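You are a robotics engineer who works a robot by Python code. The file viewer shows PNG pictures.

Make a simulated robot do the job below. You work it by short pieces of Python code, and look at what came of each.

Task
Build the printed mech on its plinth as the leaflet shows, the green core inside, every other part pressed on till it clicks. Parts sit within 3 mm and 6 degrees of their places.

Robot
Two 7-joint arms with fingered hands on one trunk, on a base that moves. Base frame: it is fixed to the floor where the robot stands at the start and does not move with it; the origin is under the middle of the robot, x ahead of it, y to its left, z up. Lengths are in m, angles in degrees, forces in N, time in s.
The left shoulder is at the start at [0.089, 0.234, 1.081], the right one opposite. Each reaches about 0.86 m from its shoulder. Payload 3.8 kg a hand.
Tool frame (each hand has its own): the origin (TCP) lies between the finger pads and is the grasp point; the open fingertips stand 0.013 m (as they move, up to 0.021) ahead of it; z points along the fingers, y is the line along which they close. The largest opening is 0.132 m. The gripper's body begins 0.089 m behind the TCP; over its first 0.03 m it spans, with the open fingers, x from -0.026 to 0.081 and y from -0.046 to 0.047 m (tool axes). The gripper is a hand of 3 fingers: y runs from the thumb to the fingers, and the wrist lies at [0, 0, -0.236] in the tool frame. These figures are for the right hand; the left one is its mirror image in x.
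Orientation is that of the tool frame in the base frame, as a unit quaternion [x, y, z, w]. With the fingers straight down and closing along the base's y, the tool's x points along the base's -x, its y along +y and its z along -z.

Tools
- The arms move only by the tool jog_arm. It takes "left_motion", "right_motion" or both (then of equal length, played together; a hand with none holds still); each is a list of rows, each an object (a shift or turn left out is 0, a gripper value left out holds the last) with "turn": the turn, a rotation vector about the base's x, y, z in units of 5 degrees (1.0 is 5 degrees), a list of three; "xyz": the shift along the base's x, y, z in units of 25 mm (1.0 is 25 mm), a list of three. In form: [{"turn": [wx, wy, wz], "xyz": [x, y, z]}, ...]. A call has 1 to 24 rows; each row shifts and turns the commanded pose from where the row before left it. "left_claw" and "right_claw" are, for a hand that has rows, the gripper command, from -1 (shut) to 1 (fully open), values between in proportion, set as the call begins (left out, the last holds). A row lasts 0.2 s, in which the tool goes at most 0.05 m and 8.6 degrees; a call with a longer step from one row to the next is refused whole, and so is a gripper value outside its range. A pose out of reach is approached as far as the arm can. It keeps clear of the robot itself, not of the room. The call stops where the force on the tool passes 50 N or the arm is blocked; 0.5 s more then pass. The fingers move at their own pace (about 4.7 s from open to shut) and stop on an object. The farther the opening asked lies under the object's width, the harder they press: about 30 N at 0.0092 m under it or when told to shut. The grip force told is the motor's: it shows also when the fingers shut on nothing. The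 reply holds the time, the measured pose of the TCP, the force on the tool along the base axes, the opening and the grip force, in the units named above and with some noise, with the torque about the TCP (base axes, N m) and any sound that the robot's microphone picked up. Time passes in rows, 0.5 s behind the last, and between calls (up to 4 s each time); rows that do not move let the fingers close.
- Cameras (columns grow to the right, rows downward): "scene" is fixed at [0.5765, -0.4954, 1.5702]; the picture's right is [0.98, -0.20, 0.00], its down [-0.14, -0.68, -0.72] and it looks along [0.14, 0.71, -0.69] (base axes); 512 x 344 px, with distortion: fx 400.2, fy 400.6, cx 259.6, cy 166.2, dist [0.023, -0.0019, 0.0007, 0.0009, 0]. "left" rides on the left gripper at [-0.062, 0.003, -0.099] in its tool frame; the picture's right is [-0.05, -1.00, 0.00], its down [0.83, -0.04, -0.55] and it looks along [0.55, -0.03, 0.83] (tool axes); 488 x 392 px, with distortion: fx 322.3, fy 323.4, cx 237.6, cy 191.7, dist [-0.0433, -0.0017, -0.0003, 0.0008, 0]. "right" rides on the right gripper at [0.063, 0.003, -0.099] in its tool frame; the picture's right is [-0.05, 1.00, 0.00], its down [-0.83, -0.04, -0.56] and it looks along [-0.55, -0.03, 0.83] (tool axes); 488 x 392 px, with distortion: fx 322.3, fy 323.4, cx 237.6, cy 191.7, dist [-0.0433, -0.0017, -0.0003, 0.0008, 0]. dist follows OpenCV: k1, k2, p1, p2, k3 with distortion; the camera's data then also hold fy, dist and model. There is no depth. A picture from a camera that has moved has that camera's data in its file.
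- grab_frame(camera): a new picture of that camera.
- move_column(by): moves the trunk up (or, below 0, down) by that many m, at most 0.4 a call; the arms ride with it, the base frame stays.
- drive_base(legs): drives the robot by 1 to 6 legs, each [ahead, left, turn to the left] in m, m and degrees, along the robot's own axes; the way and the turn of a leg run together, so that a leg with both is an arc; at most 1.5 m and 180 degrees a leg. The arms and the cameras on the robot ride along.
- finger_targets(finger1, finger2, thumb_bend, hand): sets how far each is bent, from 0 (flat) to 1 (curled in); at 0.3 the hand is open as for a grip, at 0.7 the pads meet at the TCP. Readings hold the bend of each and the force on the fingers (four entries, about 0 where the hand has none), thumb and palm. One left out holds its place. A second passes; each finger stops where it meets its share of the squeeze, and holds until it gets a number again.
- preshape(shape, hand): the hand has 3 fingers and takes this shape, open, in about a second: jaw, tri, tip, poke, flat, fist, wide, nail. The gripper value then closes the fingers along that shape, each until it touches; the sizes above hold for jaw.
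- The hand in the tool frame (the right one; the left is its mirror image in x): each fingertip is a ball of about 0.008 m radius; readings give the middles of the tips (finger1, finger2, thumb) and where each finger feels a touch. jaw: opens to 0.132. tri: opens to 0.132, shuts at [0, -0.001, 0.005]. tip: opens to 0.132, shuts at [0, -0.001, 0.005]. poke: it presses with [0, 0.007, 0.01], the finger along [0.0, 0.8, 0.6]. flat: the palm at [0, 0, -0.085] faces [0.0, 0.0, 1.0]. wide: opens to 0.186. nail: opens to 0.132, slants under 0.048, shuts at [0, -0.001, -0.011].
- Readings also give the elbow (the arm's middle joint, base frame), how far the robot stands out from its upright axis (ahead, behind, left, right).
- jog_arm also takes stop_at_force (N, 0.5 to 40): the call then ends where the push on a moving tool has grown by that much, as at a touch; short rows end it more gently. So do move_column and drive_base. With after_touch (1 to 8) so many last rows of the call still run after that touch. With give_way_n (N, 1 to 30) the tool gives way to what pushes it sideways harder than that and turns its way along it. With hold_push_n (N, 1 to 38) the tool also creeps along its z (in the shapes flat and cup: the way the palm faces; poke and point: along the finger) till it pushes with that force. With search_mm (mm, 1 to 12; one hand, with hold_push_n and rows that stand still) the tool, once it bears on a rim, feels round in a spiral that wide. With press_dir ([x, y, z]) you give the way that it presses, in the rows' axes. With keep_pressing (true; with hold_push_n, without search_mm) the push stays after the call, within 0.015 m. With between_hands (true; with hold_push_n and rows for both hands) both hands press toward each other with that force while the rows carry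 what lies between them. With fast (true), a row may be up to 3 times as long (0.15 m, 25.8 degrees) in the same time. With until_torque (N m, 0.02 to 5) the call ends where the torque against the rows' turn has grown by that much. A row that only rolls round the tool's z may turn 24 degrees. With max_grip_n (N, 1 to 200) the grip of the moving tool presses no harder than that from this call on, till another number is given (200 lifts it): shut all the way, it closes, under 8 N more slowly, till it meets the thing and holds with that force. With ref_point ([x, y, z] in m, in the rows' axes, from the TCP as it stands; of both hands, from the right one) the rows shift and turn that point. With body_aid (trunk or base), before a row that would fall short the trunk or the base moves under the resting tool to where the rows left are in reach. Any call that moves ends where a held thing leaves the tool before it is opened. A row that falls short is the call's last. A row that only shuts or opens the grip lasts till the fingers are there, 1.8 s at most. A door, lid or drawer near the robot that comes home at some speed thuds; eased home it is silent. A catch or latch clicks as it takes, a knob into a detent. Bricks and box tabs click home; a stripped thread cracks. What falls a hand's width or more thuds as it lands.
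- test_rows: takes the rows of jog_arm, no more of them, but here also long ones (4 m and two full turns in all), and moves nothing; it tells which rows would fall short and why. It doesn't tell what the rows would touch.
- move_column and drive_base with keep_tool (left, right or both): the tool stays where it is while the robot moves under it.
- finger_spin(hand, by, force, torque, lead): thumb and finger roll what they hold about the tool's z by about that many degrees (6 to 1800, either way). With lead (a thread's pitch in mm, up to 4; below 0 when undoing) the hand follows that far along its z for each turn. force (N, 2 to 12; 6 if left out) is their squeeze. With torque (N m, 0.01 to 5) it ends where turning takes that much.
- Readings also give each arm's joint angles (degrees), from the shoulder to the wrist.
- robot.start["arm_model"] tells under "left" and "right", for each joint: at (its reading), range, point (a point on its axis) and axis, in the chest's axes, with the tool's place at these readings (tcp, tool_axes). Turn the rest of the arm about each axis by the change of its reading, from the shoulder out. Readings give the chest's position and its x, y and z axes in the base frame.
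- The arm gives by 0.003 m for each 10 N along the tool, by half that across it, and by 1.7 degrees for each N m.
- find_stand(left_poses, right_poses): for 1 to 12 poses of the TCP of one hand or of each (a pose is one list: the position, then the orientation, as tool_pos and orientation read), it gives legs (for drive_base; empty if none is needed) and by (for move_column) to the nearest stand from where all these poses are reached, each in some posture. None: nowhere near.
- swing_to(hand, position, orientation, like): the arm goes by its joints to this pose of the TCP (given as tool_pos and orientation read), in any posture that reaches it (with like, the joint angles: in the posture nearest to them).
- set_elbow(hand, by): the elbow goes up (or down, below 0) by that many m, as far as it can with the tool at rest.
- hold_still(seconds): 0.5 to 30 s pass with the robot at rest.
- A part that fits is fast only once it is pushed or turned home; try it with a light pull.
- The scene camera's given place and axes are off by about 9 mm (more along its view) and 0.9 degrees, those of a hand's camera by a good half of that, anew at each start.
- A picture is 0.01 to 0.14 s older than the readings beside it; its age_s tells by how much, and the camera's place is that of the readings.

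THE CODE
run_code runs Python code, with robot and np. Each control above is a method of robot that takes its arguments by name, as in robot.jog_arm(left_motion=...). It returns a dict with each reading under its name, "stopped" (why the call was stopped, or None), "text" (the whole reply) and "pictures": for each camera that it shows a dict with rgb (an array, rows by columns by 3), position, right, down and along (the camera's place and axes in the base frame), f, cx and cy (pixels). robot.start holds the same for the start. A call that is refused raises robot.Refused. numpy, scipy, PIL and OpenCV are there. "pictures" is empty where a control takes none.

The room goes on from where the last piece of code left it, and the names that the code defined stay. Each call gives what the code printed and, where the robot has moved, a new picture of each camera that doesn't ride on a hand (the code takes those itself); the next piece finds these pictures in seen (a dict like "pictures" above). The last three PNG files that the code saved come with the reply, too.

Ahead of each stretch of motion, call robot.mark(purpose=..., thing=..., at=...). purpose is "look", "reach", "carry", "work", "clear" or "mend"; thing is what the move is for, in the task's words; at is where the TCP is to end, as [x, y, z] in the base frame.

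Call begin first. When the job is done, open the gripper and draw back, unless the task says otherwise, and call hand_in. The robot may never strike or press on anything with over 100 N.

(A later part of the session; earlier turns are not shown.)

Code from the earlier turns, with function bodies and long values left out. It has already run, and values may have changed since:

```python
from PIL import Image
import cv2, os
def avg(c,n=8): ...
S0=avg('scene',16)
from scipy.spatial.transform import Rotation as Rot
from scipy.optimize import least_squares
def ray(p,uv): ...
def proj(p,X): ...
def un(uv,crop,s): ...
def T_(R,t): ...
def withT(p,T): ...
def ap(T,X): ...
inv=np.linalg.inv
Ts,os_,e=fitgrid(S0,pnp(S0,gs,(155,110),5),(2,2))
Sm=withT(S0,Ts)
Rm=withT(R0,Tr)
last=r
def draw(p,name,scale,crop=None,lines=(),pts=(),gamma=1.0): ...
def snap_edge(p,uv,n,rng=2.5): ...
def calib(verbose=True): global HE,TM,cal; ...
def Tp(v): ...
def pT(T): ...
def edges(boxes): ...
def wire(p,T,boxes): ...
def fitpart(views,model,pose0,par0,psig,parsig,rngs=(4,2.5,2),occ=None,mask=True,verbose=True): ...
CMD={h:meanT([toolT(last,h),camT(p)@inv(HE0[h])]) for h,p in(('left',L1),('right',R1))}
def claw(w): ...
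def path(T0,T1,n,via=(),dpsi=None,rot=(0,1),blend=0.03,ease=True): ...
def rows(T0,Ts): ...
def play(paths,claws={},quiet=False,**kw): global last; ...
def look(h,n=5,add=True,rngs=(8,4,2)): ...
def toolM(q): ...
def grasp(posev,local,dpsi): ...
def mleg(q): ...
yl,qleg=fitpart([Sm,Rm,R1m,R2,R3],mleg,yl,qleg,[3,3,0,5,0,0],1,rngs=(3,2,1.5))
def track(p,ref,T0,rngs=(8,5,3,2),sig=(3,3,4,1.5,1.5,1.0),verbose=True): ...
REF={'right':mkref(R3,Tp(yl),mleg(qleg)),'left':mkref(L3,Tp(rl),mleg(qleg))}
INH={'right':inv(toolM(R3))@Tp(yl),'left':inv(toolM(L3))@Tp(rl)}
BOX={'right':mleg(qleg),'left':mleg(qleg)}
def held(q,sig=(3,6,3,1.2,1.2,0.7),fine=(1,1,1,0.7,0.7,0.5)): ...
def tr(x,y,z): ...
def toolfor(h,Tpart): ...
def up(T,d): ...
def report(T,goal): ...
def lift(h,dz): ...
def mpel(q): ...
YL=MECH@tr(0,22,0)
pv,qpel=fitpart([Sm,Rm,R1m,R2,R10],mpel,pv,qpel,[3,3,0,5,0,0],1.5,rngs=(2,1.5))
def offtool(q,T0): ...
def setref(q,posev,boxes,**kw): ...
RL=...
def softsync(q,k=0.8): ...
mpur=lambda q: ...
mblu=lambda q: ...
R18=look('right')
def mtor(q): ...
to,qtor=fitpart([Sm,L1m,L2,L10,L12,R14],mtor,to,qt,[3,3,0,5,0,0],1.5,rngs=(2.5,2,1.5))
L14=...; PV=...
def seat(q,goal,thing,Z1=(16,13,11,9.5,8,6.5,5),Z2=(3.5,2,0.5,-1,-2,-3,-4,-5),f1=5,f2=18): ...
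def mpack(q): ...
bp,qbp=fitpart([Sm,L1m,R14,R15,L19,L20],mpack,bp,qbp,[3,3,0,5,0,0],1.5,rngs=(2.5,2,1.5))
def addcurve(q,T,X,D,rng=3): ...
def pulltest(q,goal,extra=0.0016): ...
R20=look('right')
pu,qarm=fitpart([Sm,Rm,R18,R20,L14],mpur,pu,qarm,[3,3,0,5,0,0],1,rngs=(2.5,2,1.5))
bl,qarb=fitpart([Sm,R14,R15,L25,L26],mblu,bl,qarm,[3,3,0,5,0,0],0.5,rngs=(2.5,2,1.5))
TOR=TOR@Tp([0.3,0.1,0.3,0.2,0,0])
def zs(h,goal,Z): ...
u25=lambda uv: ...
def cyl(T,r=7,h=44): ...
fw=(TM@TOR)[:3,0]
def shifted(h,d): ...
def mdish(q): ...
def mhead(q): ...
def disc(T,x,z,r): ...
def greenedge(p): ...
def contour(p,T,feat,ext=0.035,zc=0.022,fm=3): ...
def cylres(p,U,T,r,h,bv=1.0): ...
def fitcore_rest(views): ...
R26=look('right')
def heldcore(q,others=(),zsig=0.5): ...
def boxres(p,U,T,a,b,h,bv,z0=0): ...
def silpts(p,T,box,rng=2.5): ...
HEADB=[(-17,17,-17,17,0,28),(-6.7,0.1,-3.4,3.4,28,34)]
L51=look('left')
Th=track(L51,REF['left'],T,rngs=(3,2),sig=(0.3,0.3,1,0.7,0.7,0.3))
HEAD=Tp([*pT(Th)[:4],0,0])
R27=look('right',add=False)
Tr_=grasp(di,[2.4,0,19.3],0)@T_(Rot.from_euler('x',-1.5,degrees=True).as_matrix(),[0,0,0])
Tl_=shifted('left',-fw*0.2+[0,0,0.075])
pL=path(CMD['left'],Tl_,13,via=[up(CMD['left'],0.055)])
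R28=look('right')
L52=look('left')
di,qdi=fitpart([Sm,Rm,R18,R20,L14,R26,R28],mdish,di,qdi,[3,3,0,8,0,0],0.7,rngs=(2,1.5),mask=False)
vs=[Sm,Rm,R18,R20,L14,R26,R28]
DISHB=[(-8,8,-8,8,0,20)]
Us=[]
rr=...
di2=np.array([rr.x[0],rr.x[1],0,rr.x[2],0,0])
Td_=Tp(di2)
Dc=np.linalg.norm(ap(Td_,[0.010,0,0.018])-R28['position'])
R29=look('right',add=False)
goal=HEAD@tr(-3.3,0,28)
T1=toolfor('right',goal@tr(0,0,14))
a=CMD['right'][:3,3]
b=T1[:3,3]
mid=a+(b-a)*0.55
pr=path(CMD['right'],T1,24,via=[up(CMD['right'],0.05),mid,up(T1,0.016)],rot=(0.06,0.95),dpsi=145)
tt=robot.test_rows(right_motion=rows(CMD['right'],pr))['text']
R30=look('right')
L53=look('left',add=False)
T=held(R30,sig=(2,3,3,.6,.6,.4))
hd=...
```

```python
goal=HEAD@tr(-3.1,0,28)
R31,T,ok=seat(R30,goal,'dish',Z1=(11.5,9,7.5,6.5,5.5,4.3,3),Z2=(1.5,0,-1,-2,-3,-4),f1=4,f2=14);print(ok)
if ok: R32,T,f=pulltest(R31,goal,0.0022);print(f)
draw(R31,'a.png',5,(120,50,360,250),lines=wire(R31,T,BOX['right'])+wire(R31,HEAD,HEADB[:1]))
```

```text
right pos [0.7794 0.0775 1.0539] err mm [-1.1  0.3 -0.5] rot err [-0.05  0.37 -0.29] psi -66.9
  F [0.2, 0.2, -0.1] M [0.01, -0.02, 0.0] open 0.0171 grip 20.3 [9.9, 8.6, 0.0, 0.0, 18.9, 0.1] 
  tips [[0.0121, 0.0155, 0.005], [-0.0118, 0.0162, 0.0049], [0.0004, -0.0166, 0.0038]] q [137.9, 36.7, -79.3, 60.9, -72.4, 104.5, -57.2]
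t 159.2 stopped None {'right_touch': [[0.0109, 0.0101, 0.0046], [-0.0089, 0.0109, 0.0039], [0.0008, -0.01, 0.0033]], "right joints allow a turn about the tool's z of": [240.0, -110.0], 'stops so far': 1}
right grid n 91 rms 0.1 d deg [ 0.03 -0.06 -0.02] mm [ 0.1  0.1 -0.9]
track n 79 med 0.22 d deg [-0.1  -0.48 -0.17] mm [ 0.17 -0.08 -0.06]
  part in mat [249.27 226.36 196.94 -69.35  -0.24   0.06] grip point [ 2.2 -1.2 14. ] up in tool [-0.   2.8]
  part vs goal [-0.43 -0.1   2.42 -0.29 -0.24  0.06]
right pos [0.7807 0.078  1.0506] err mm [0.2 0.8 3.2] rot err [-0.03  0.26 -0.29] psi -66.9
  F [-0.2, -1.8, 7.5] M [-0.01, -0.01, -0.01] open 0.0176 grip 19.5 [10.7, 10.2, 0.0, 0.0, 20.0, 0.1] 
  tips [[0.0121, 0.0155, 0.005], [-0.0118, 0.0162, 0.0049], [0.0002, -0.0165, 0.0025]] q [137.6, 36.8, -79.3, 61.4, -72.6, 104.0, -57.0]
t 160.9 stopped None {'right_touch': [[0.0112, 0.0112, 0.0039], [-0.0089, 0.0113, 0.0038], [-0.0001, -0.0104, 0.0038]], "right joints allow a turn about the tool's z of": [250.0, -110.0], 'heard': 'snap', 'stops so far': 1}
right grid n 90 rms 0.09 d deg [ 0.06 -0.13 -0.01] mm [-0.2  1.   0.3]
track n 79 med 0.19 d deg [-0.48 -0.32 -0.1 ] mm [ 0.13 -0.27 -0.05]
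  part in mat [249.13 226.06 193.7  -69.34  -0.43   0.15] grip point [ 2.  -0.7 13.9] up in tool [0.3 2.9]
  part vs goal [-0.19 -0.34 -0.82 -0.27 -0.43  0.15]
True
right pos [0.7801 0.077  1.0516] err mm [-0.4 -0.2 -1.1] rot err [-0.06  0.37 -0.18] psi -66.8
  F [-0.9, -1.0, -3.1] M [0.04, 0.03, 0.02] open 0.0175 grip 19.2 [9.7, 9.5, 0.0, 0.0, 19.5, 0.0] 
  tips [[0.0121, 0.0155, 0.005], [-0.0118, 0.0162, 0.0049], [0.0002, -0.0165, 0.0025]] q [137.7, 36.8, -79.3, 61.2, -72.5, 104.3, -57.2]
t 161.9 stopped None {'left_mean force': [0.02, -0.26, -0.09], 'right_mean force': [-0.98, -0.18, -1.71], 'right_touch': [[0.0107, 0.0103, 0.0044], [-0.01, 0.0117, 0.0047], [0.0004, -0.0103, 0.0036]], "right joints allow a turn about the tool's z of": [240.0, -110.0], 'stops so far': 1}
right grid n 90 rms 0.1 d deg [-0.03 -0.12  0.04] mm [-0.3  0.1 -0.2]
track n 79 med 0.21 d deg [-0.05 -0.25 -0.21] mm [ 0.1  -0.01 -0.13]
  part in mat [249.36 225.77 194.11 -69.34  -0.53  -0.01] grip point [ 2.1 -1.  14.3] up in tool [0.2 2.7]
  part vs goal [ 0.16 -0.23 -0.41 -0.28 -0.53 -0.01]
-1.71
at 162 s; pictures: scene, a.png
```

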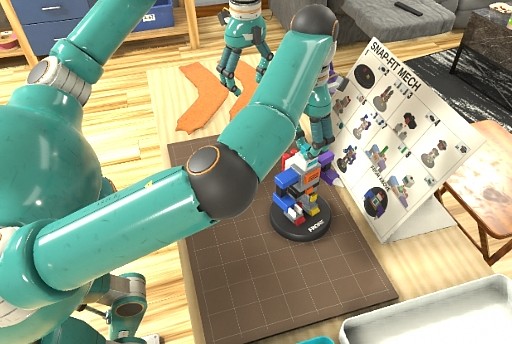

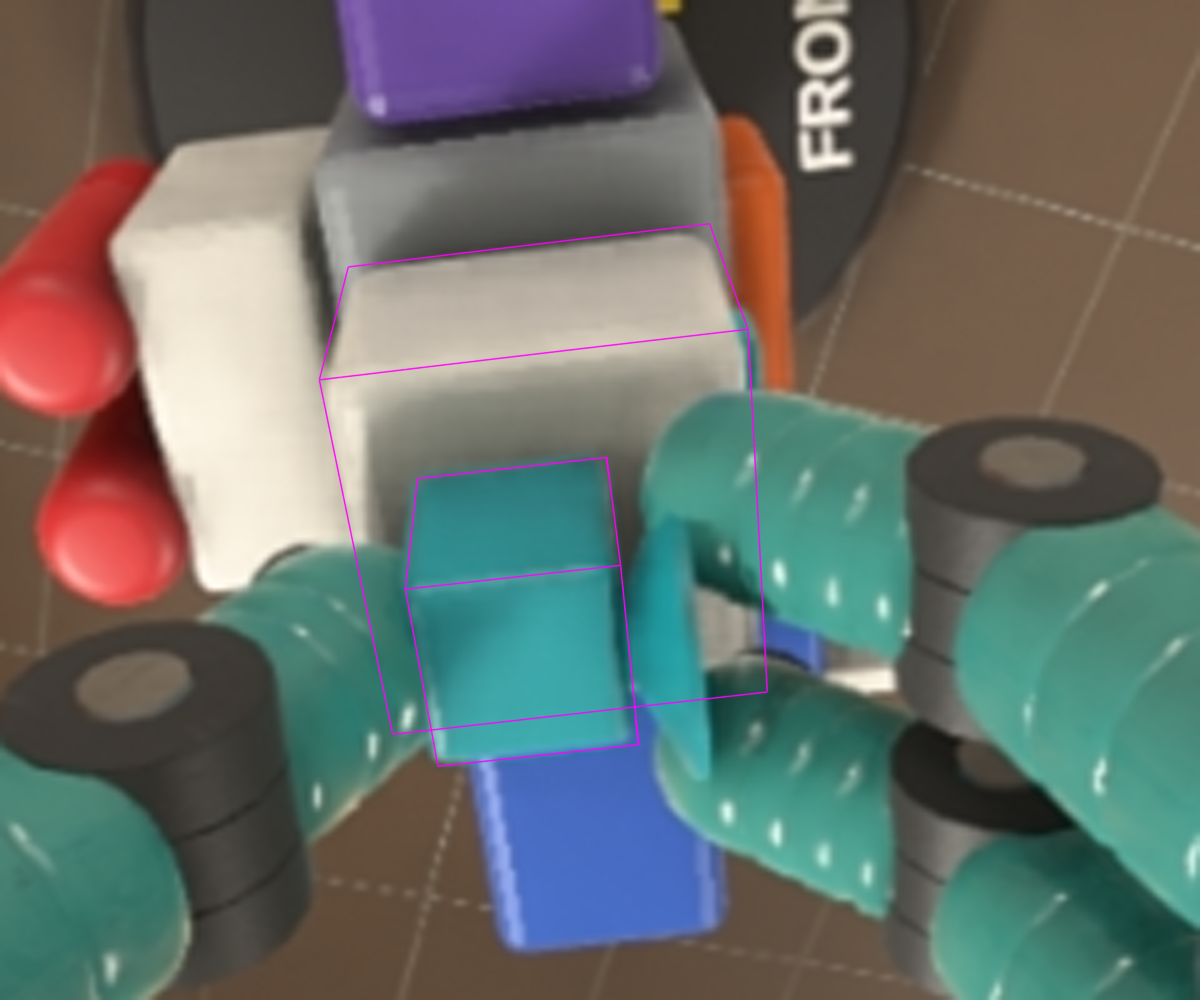

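```python
T1=CMD['right'].copy();T1[:3,3]=[0.58,-0.11,1.10]
robot.mark(purpose='clear',thing='dish',at=T1[:3,3].tolist())
play({'right':[lift('right',-0.001)]},{'right':claw(0.042)},quiet=True,max_grip_n=200)
assert last['right_opening']>0.035
pr=path(CMD['right'],T1,15,via=[up(CMD['right'],0.05)])
tt=robot.test_rows(right_motion=rows(CMD['right'],pr))['text'];assert 'every row' in tt,tt
play({'right':pr},{'right':claw(0.09)})
S9=withT(avg('scene',12),Ts);L54=look('left',add=False)
parts=[('yellow leg',YL,mleg(qleg)),('red leg',RL,mleg(qleg)),('pelvis',PV,mpel(qpel)[::2]),('torso',TOR,mtor(qtor)[:4]),('backpack',TOR@tr(-30.9,0,6.3),mpack(qbp)),('blue arm',TOR@tr(0,-49.2,-18.7),mblu(qarb)),('purple arm',TOR@tr(0,49.2,-18.7),mpur(qarm)),('head',HEAD,[(-16.7,16.7,-16.7,16.7,1,26.5)]),('dish',HEAD@tr(-3.1,0,28),mdish([7.8,7.8,19.5]))]
for n,T,b in parts:
    oc=[(t,bb) for m,t,bb in parts if m!=n]
    v,_=fitpart([S9,L54],lambda q:b,pT(T),[],[2,2,2,3,2,2],0,rngs=(2,1.5),occ=[oc,oc],mask=False,verbose=False);print(n,np.round(pT(inv(T)@Tp(v)),1))
a=draw(S9,None,8,(258,125,352,247));b=draw(L54,None,976/232,(140,160,310,392))[::-1,::-1]
Image.fromarray(np.concatenate([a,b[:976]],1)).save('a.png')
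Image.fromarray(np.concatenate([draw(S0,None,2,(140,20,512,344)),draw(S9,None,2,(140,20,512,344))],1)).save('b.png')
```

```text
right pos [ 0.5797 -0.1094  1.0999] err mm [-0.3  0.6 -0.1] rot err [ 0.08  0.28 -0.29] psi -66.9
  F [-0.8, 0.1, -0.6] M [-0.05, 0.0, -0.02] open 0.0867 grip 0.1 [0.1, 0.0, 0.0, 0.1, 0.0, 0.0] 
  tips [[0.0124, 0.053, 0.0052], [-0.0118, 0.0531, 0.0047], [-0.0005, -0.054, 0.0043]] q [144.9, 83.1, -73.8, 117.0, -52.7, 108.0, -41.7]
t 166.5 stopped None {"right joints allow a turn about the tool's z of": [220.0, -130.0], 'stops so far': 1}
left grid n 119 rms 0.09 d deg [ 0.01 -0.03 -0.01] mm [ 0.2  0.5 -0.6]
yellow leg [ 0.3 -0.7  0.2 -0.8 -0.8  0. ]
red leg [ 0.6  0.6  0.9  1.3  0.8 -0.2]
pelvis [1.1 0.2 0.7 1.  0.6 0.3]
torso [ 0.8  0.   0.7 -0.1  0.2 -2.7]
backpack [ 0.3  0.9  1.  -1.1  0.2  0.3]
blue arm [ 1.5 -0.4  0.9  0.  -0.5 -1.3]
purple arm [ 1.7  0.7  0.4  0.1  0.5 -1.2]
head [ 1.5 -0.2  1.2 -0.7 -0.4 -5.9]
dish [ 0.7  0.2  0.2 -0.5  0.  -3.4]
at 167 s; pictures: scene, a.png, b.png
```

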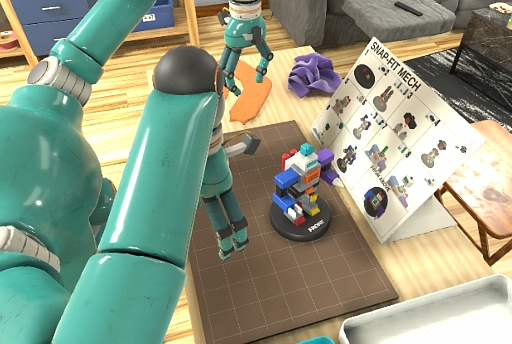

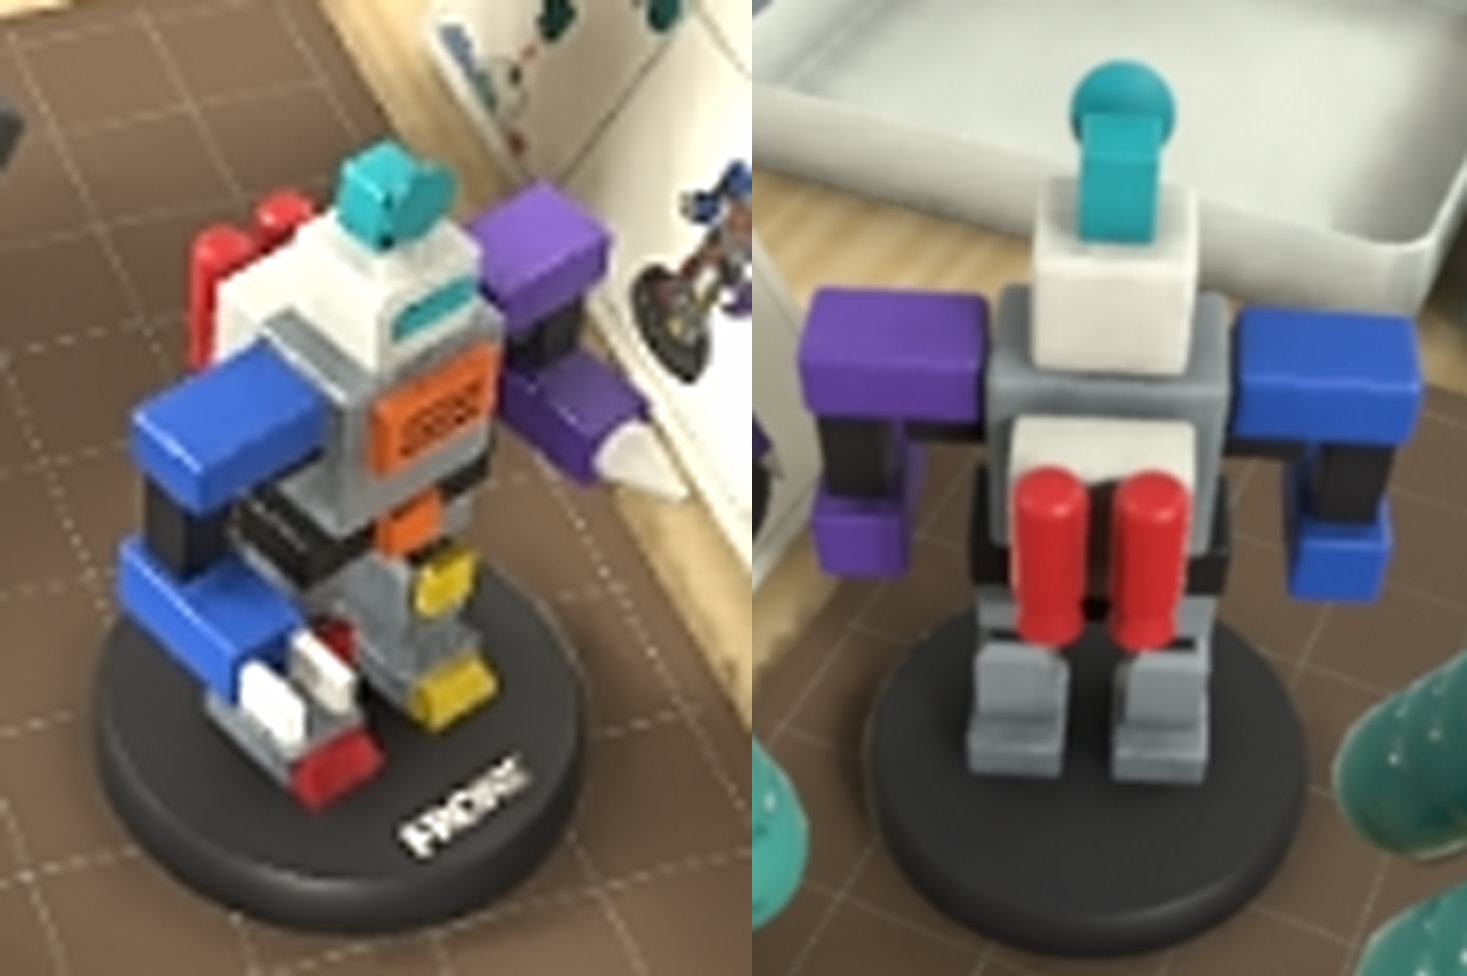

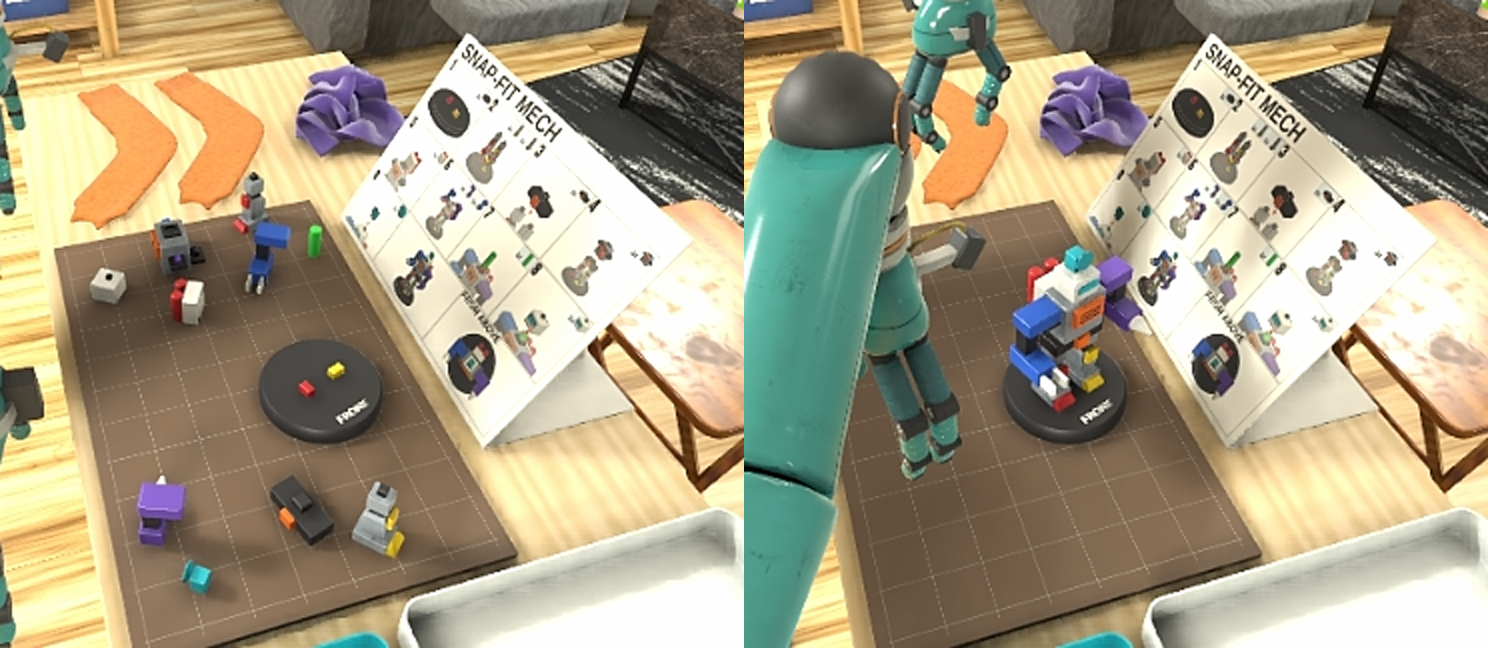

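```python
def clearof(p,U,T,b):
    Hh=cv2.convexHull(proj(p,ap(T,edges([b]).reshape(-1,3))).astype(np.float32));return np.array([u for u in U if cv2.pointPolygonTest(Hh,(float(u[0]),float(u[1])),True)<-2])
vs=[S9,L54];Us=[clearof(p,silpts(p,HEAD,(-16.7,16.7,-16.7,16.7,1.3,26.5),1.5),HEAD@tr(-3.1,0,28),(-8,14,-11,11,0,29)) for p in vs]
rr=least_squares(lambda z:np.concatenate([boxres(p,U,HEAD@Tp(z-10),17.15,17.1,28,3.3) for p,U in zip(vs,Us)]),np.full(6,10.),loss='cauchy',f_scale=0.3,diff_step=1e-3)
print('head offset (mm, deg)',np.round(rr.x-10,2),np.median(np.abs(rr.fun)))
for n,(x0,y0,x1,y1) in (('head lower',(198,292,250,330)),('blue',(148,280,200,322)),('purple',(250,285,302,328))):
    g=lambda p:np.asarray(p['rgb'],np.float32)[y0:y1,x0:x1].mean(2)
    W=np.eye(2,3,dtype=np.float32);cc,W=cv2.findTransformECC(g(L52),g(L54),W,cv2.MOTION_TRANSLATION);print(n,'shift px since before the dish',W[:,2],round(cc,3))
```

```text
head offset (mm, deg) [-1.99  0.01  0.35 -0.89  0.21  5.68] 0.09319136932236388
head lower shift px since before the dish [-0.1318  0.0541] 0.996
blue shift px since before the dish [-0.2347 -0.2965] 0.847
purple shift px since before the dish [-0.001   0.1725] 0.992
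at 167 s; pictures: none, as the robot has not moved
```

Request:
hand_in()

```text
Handed in.
```

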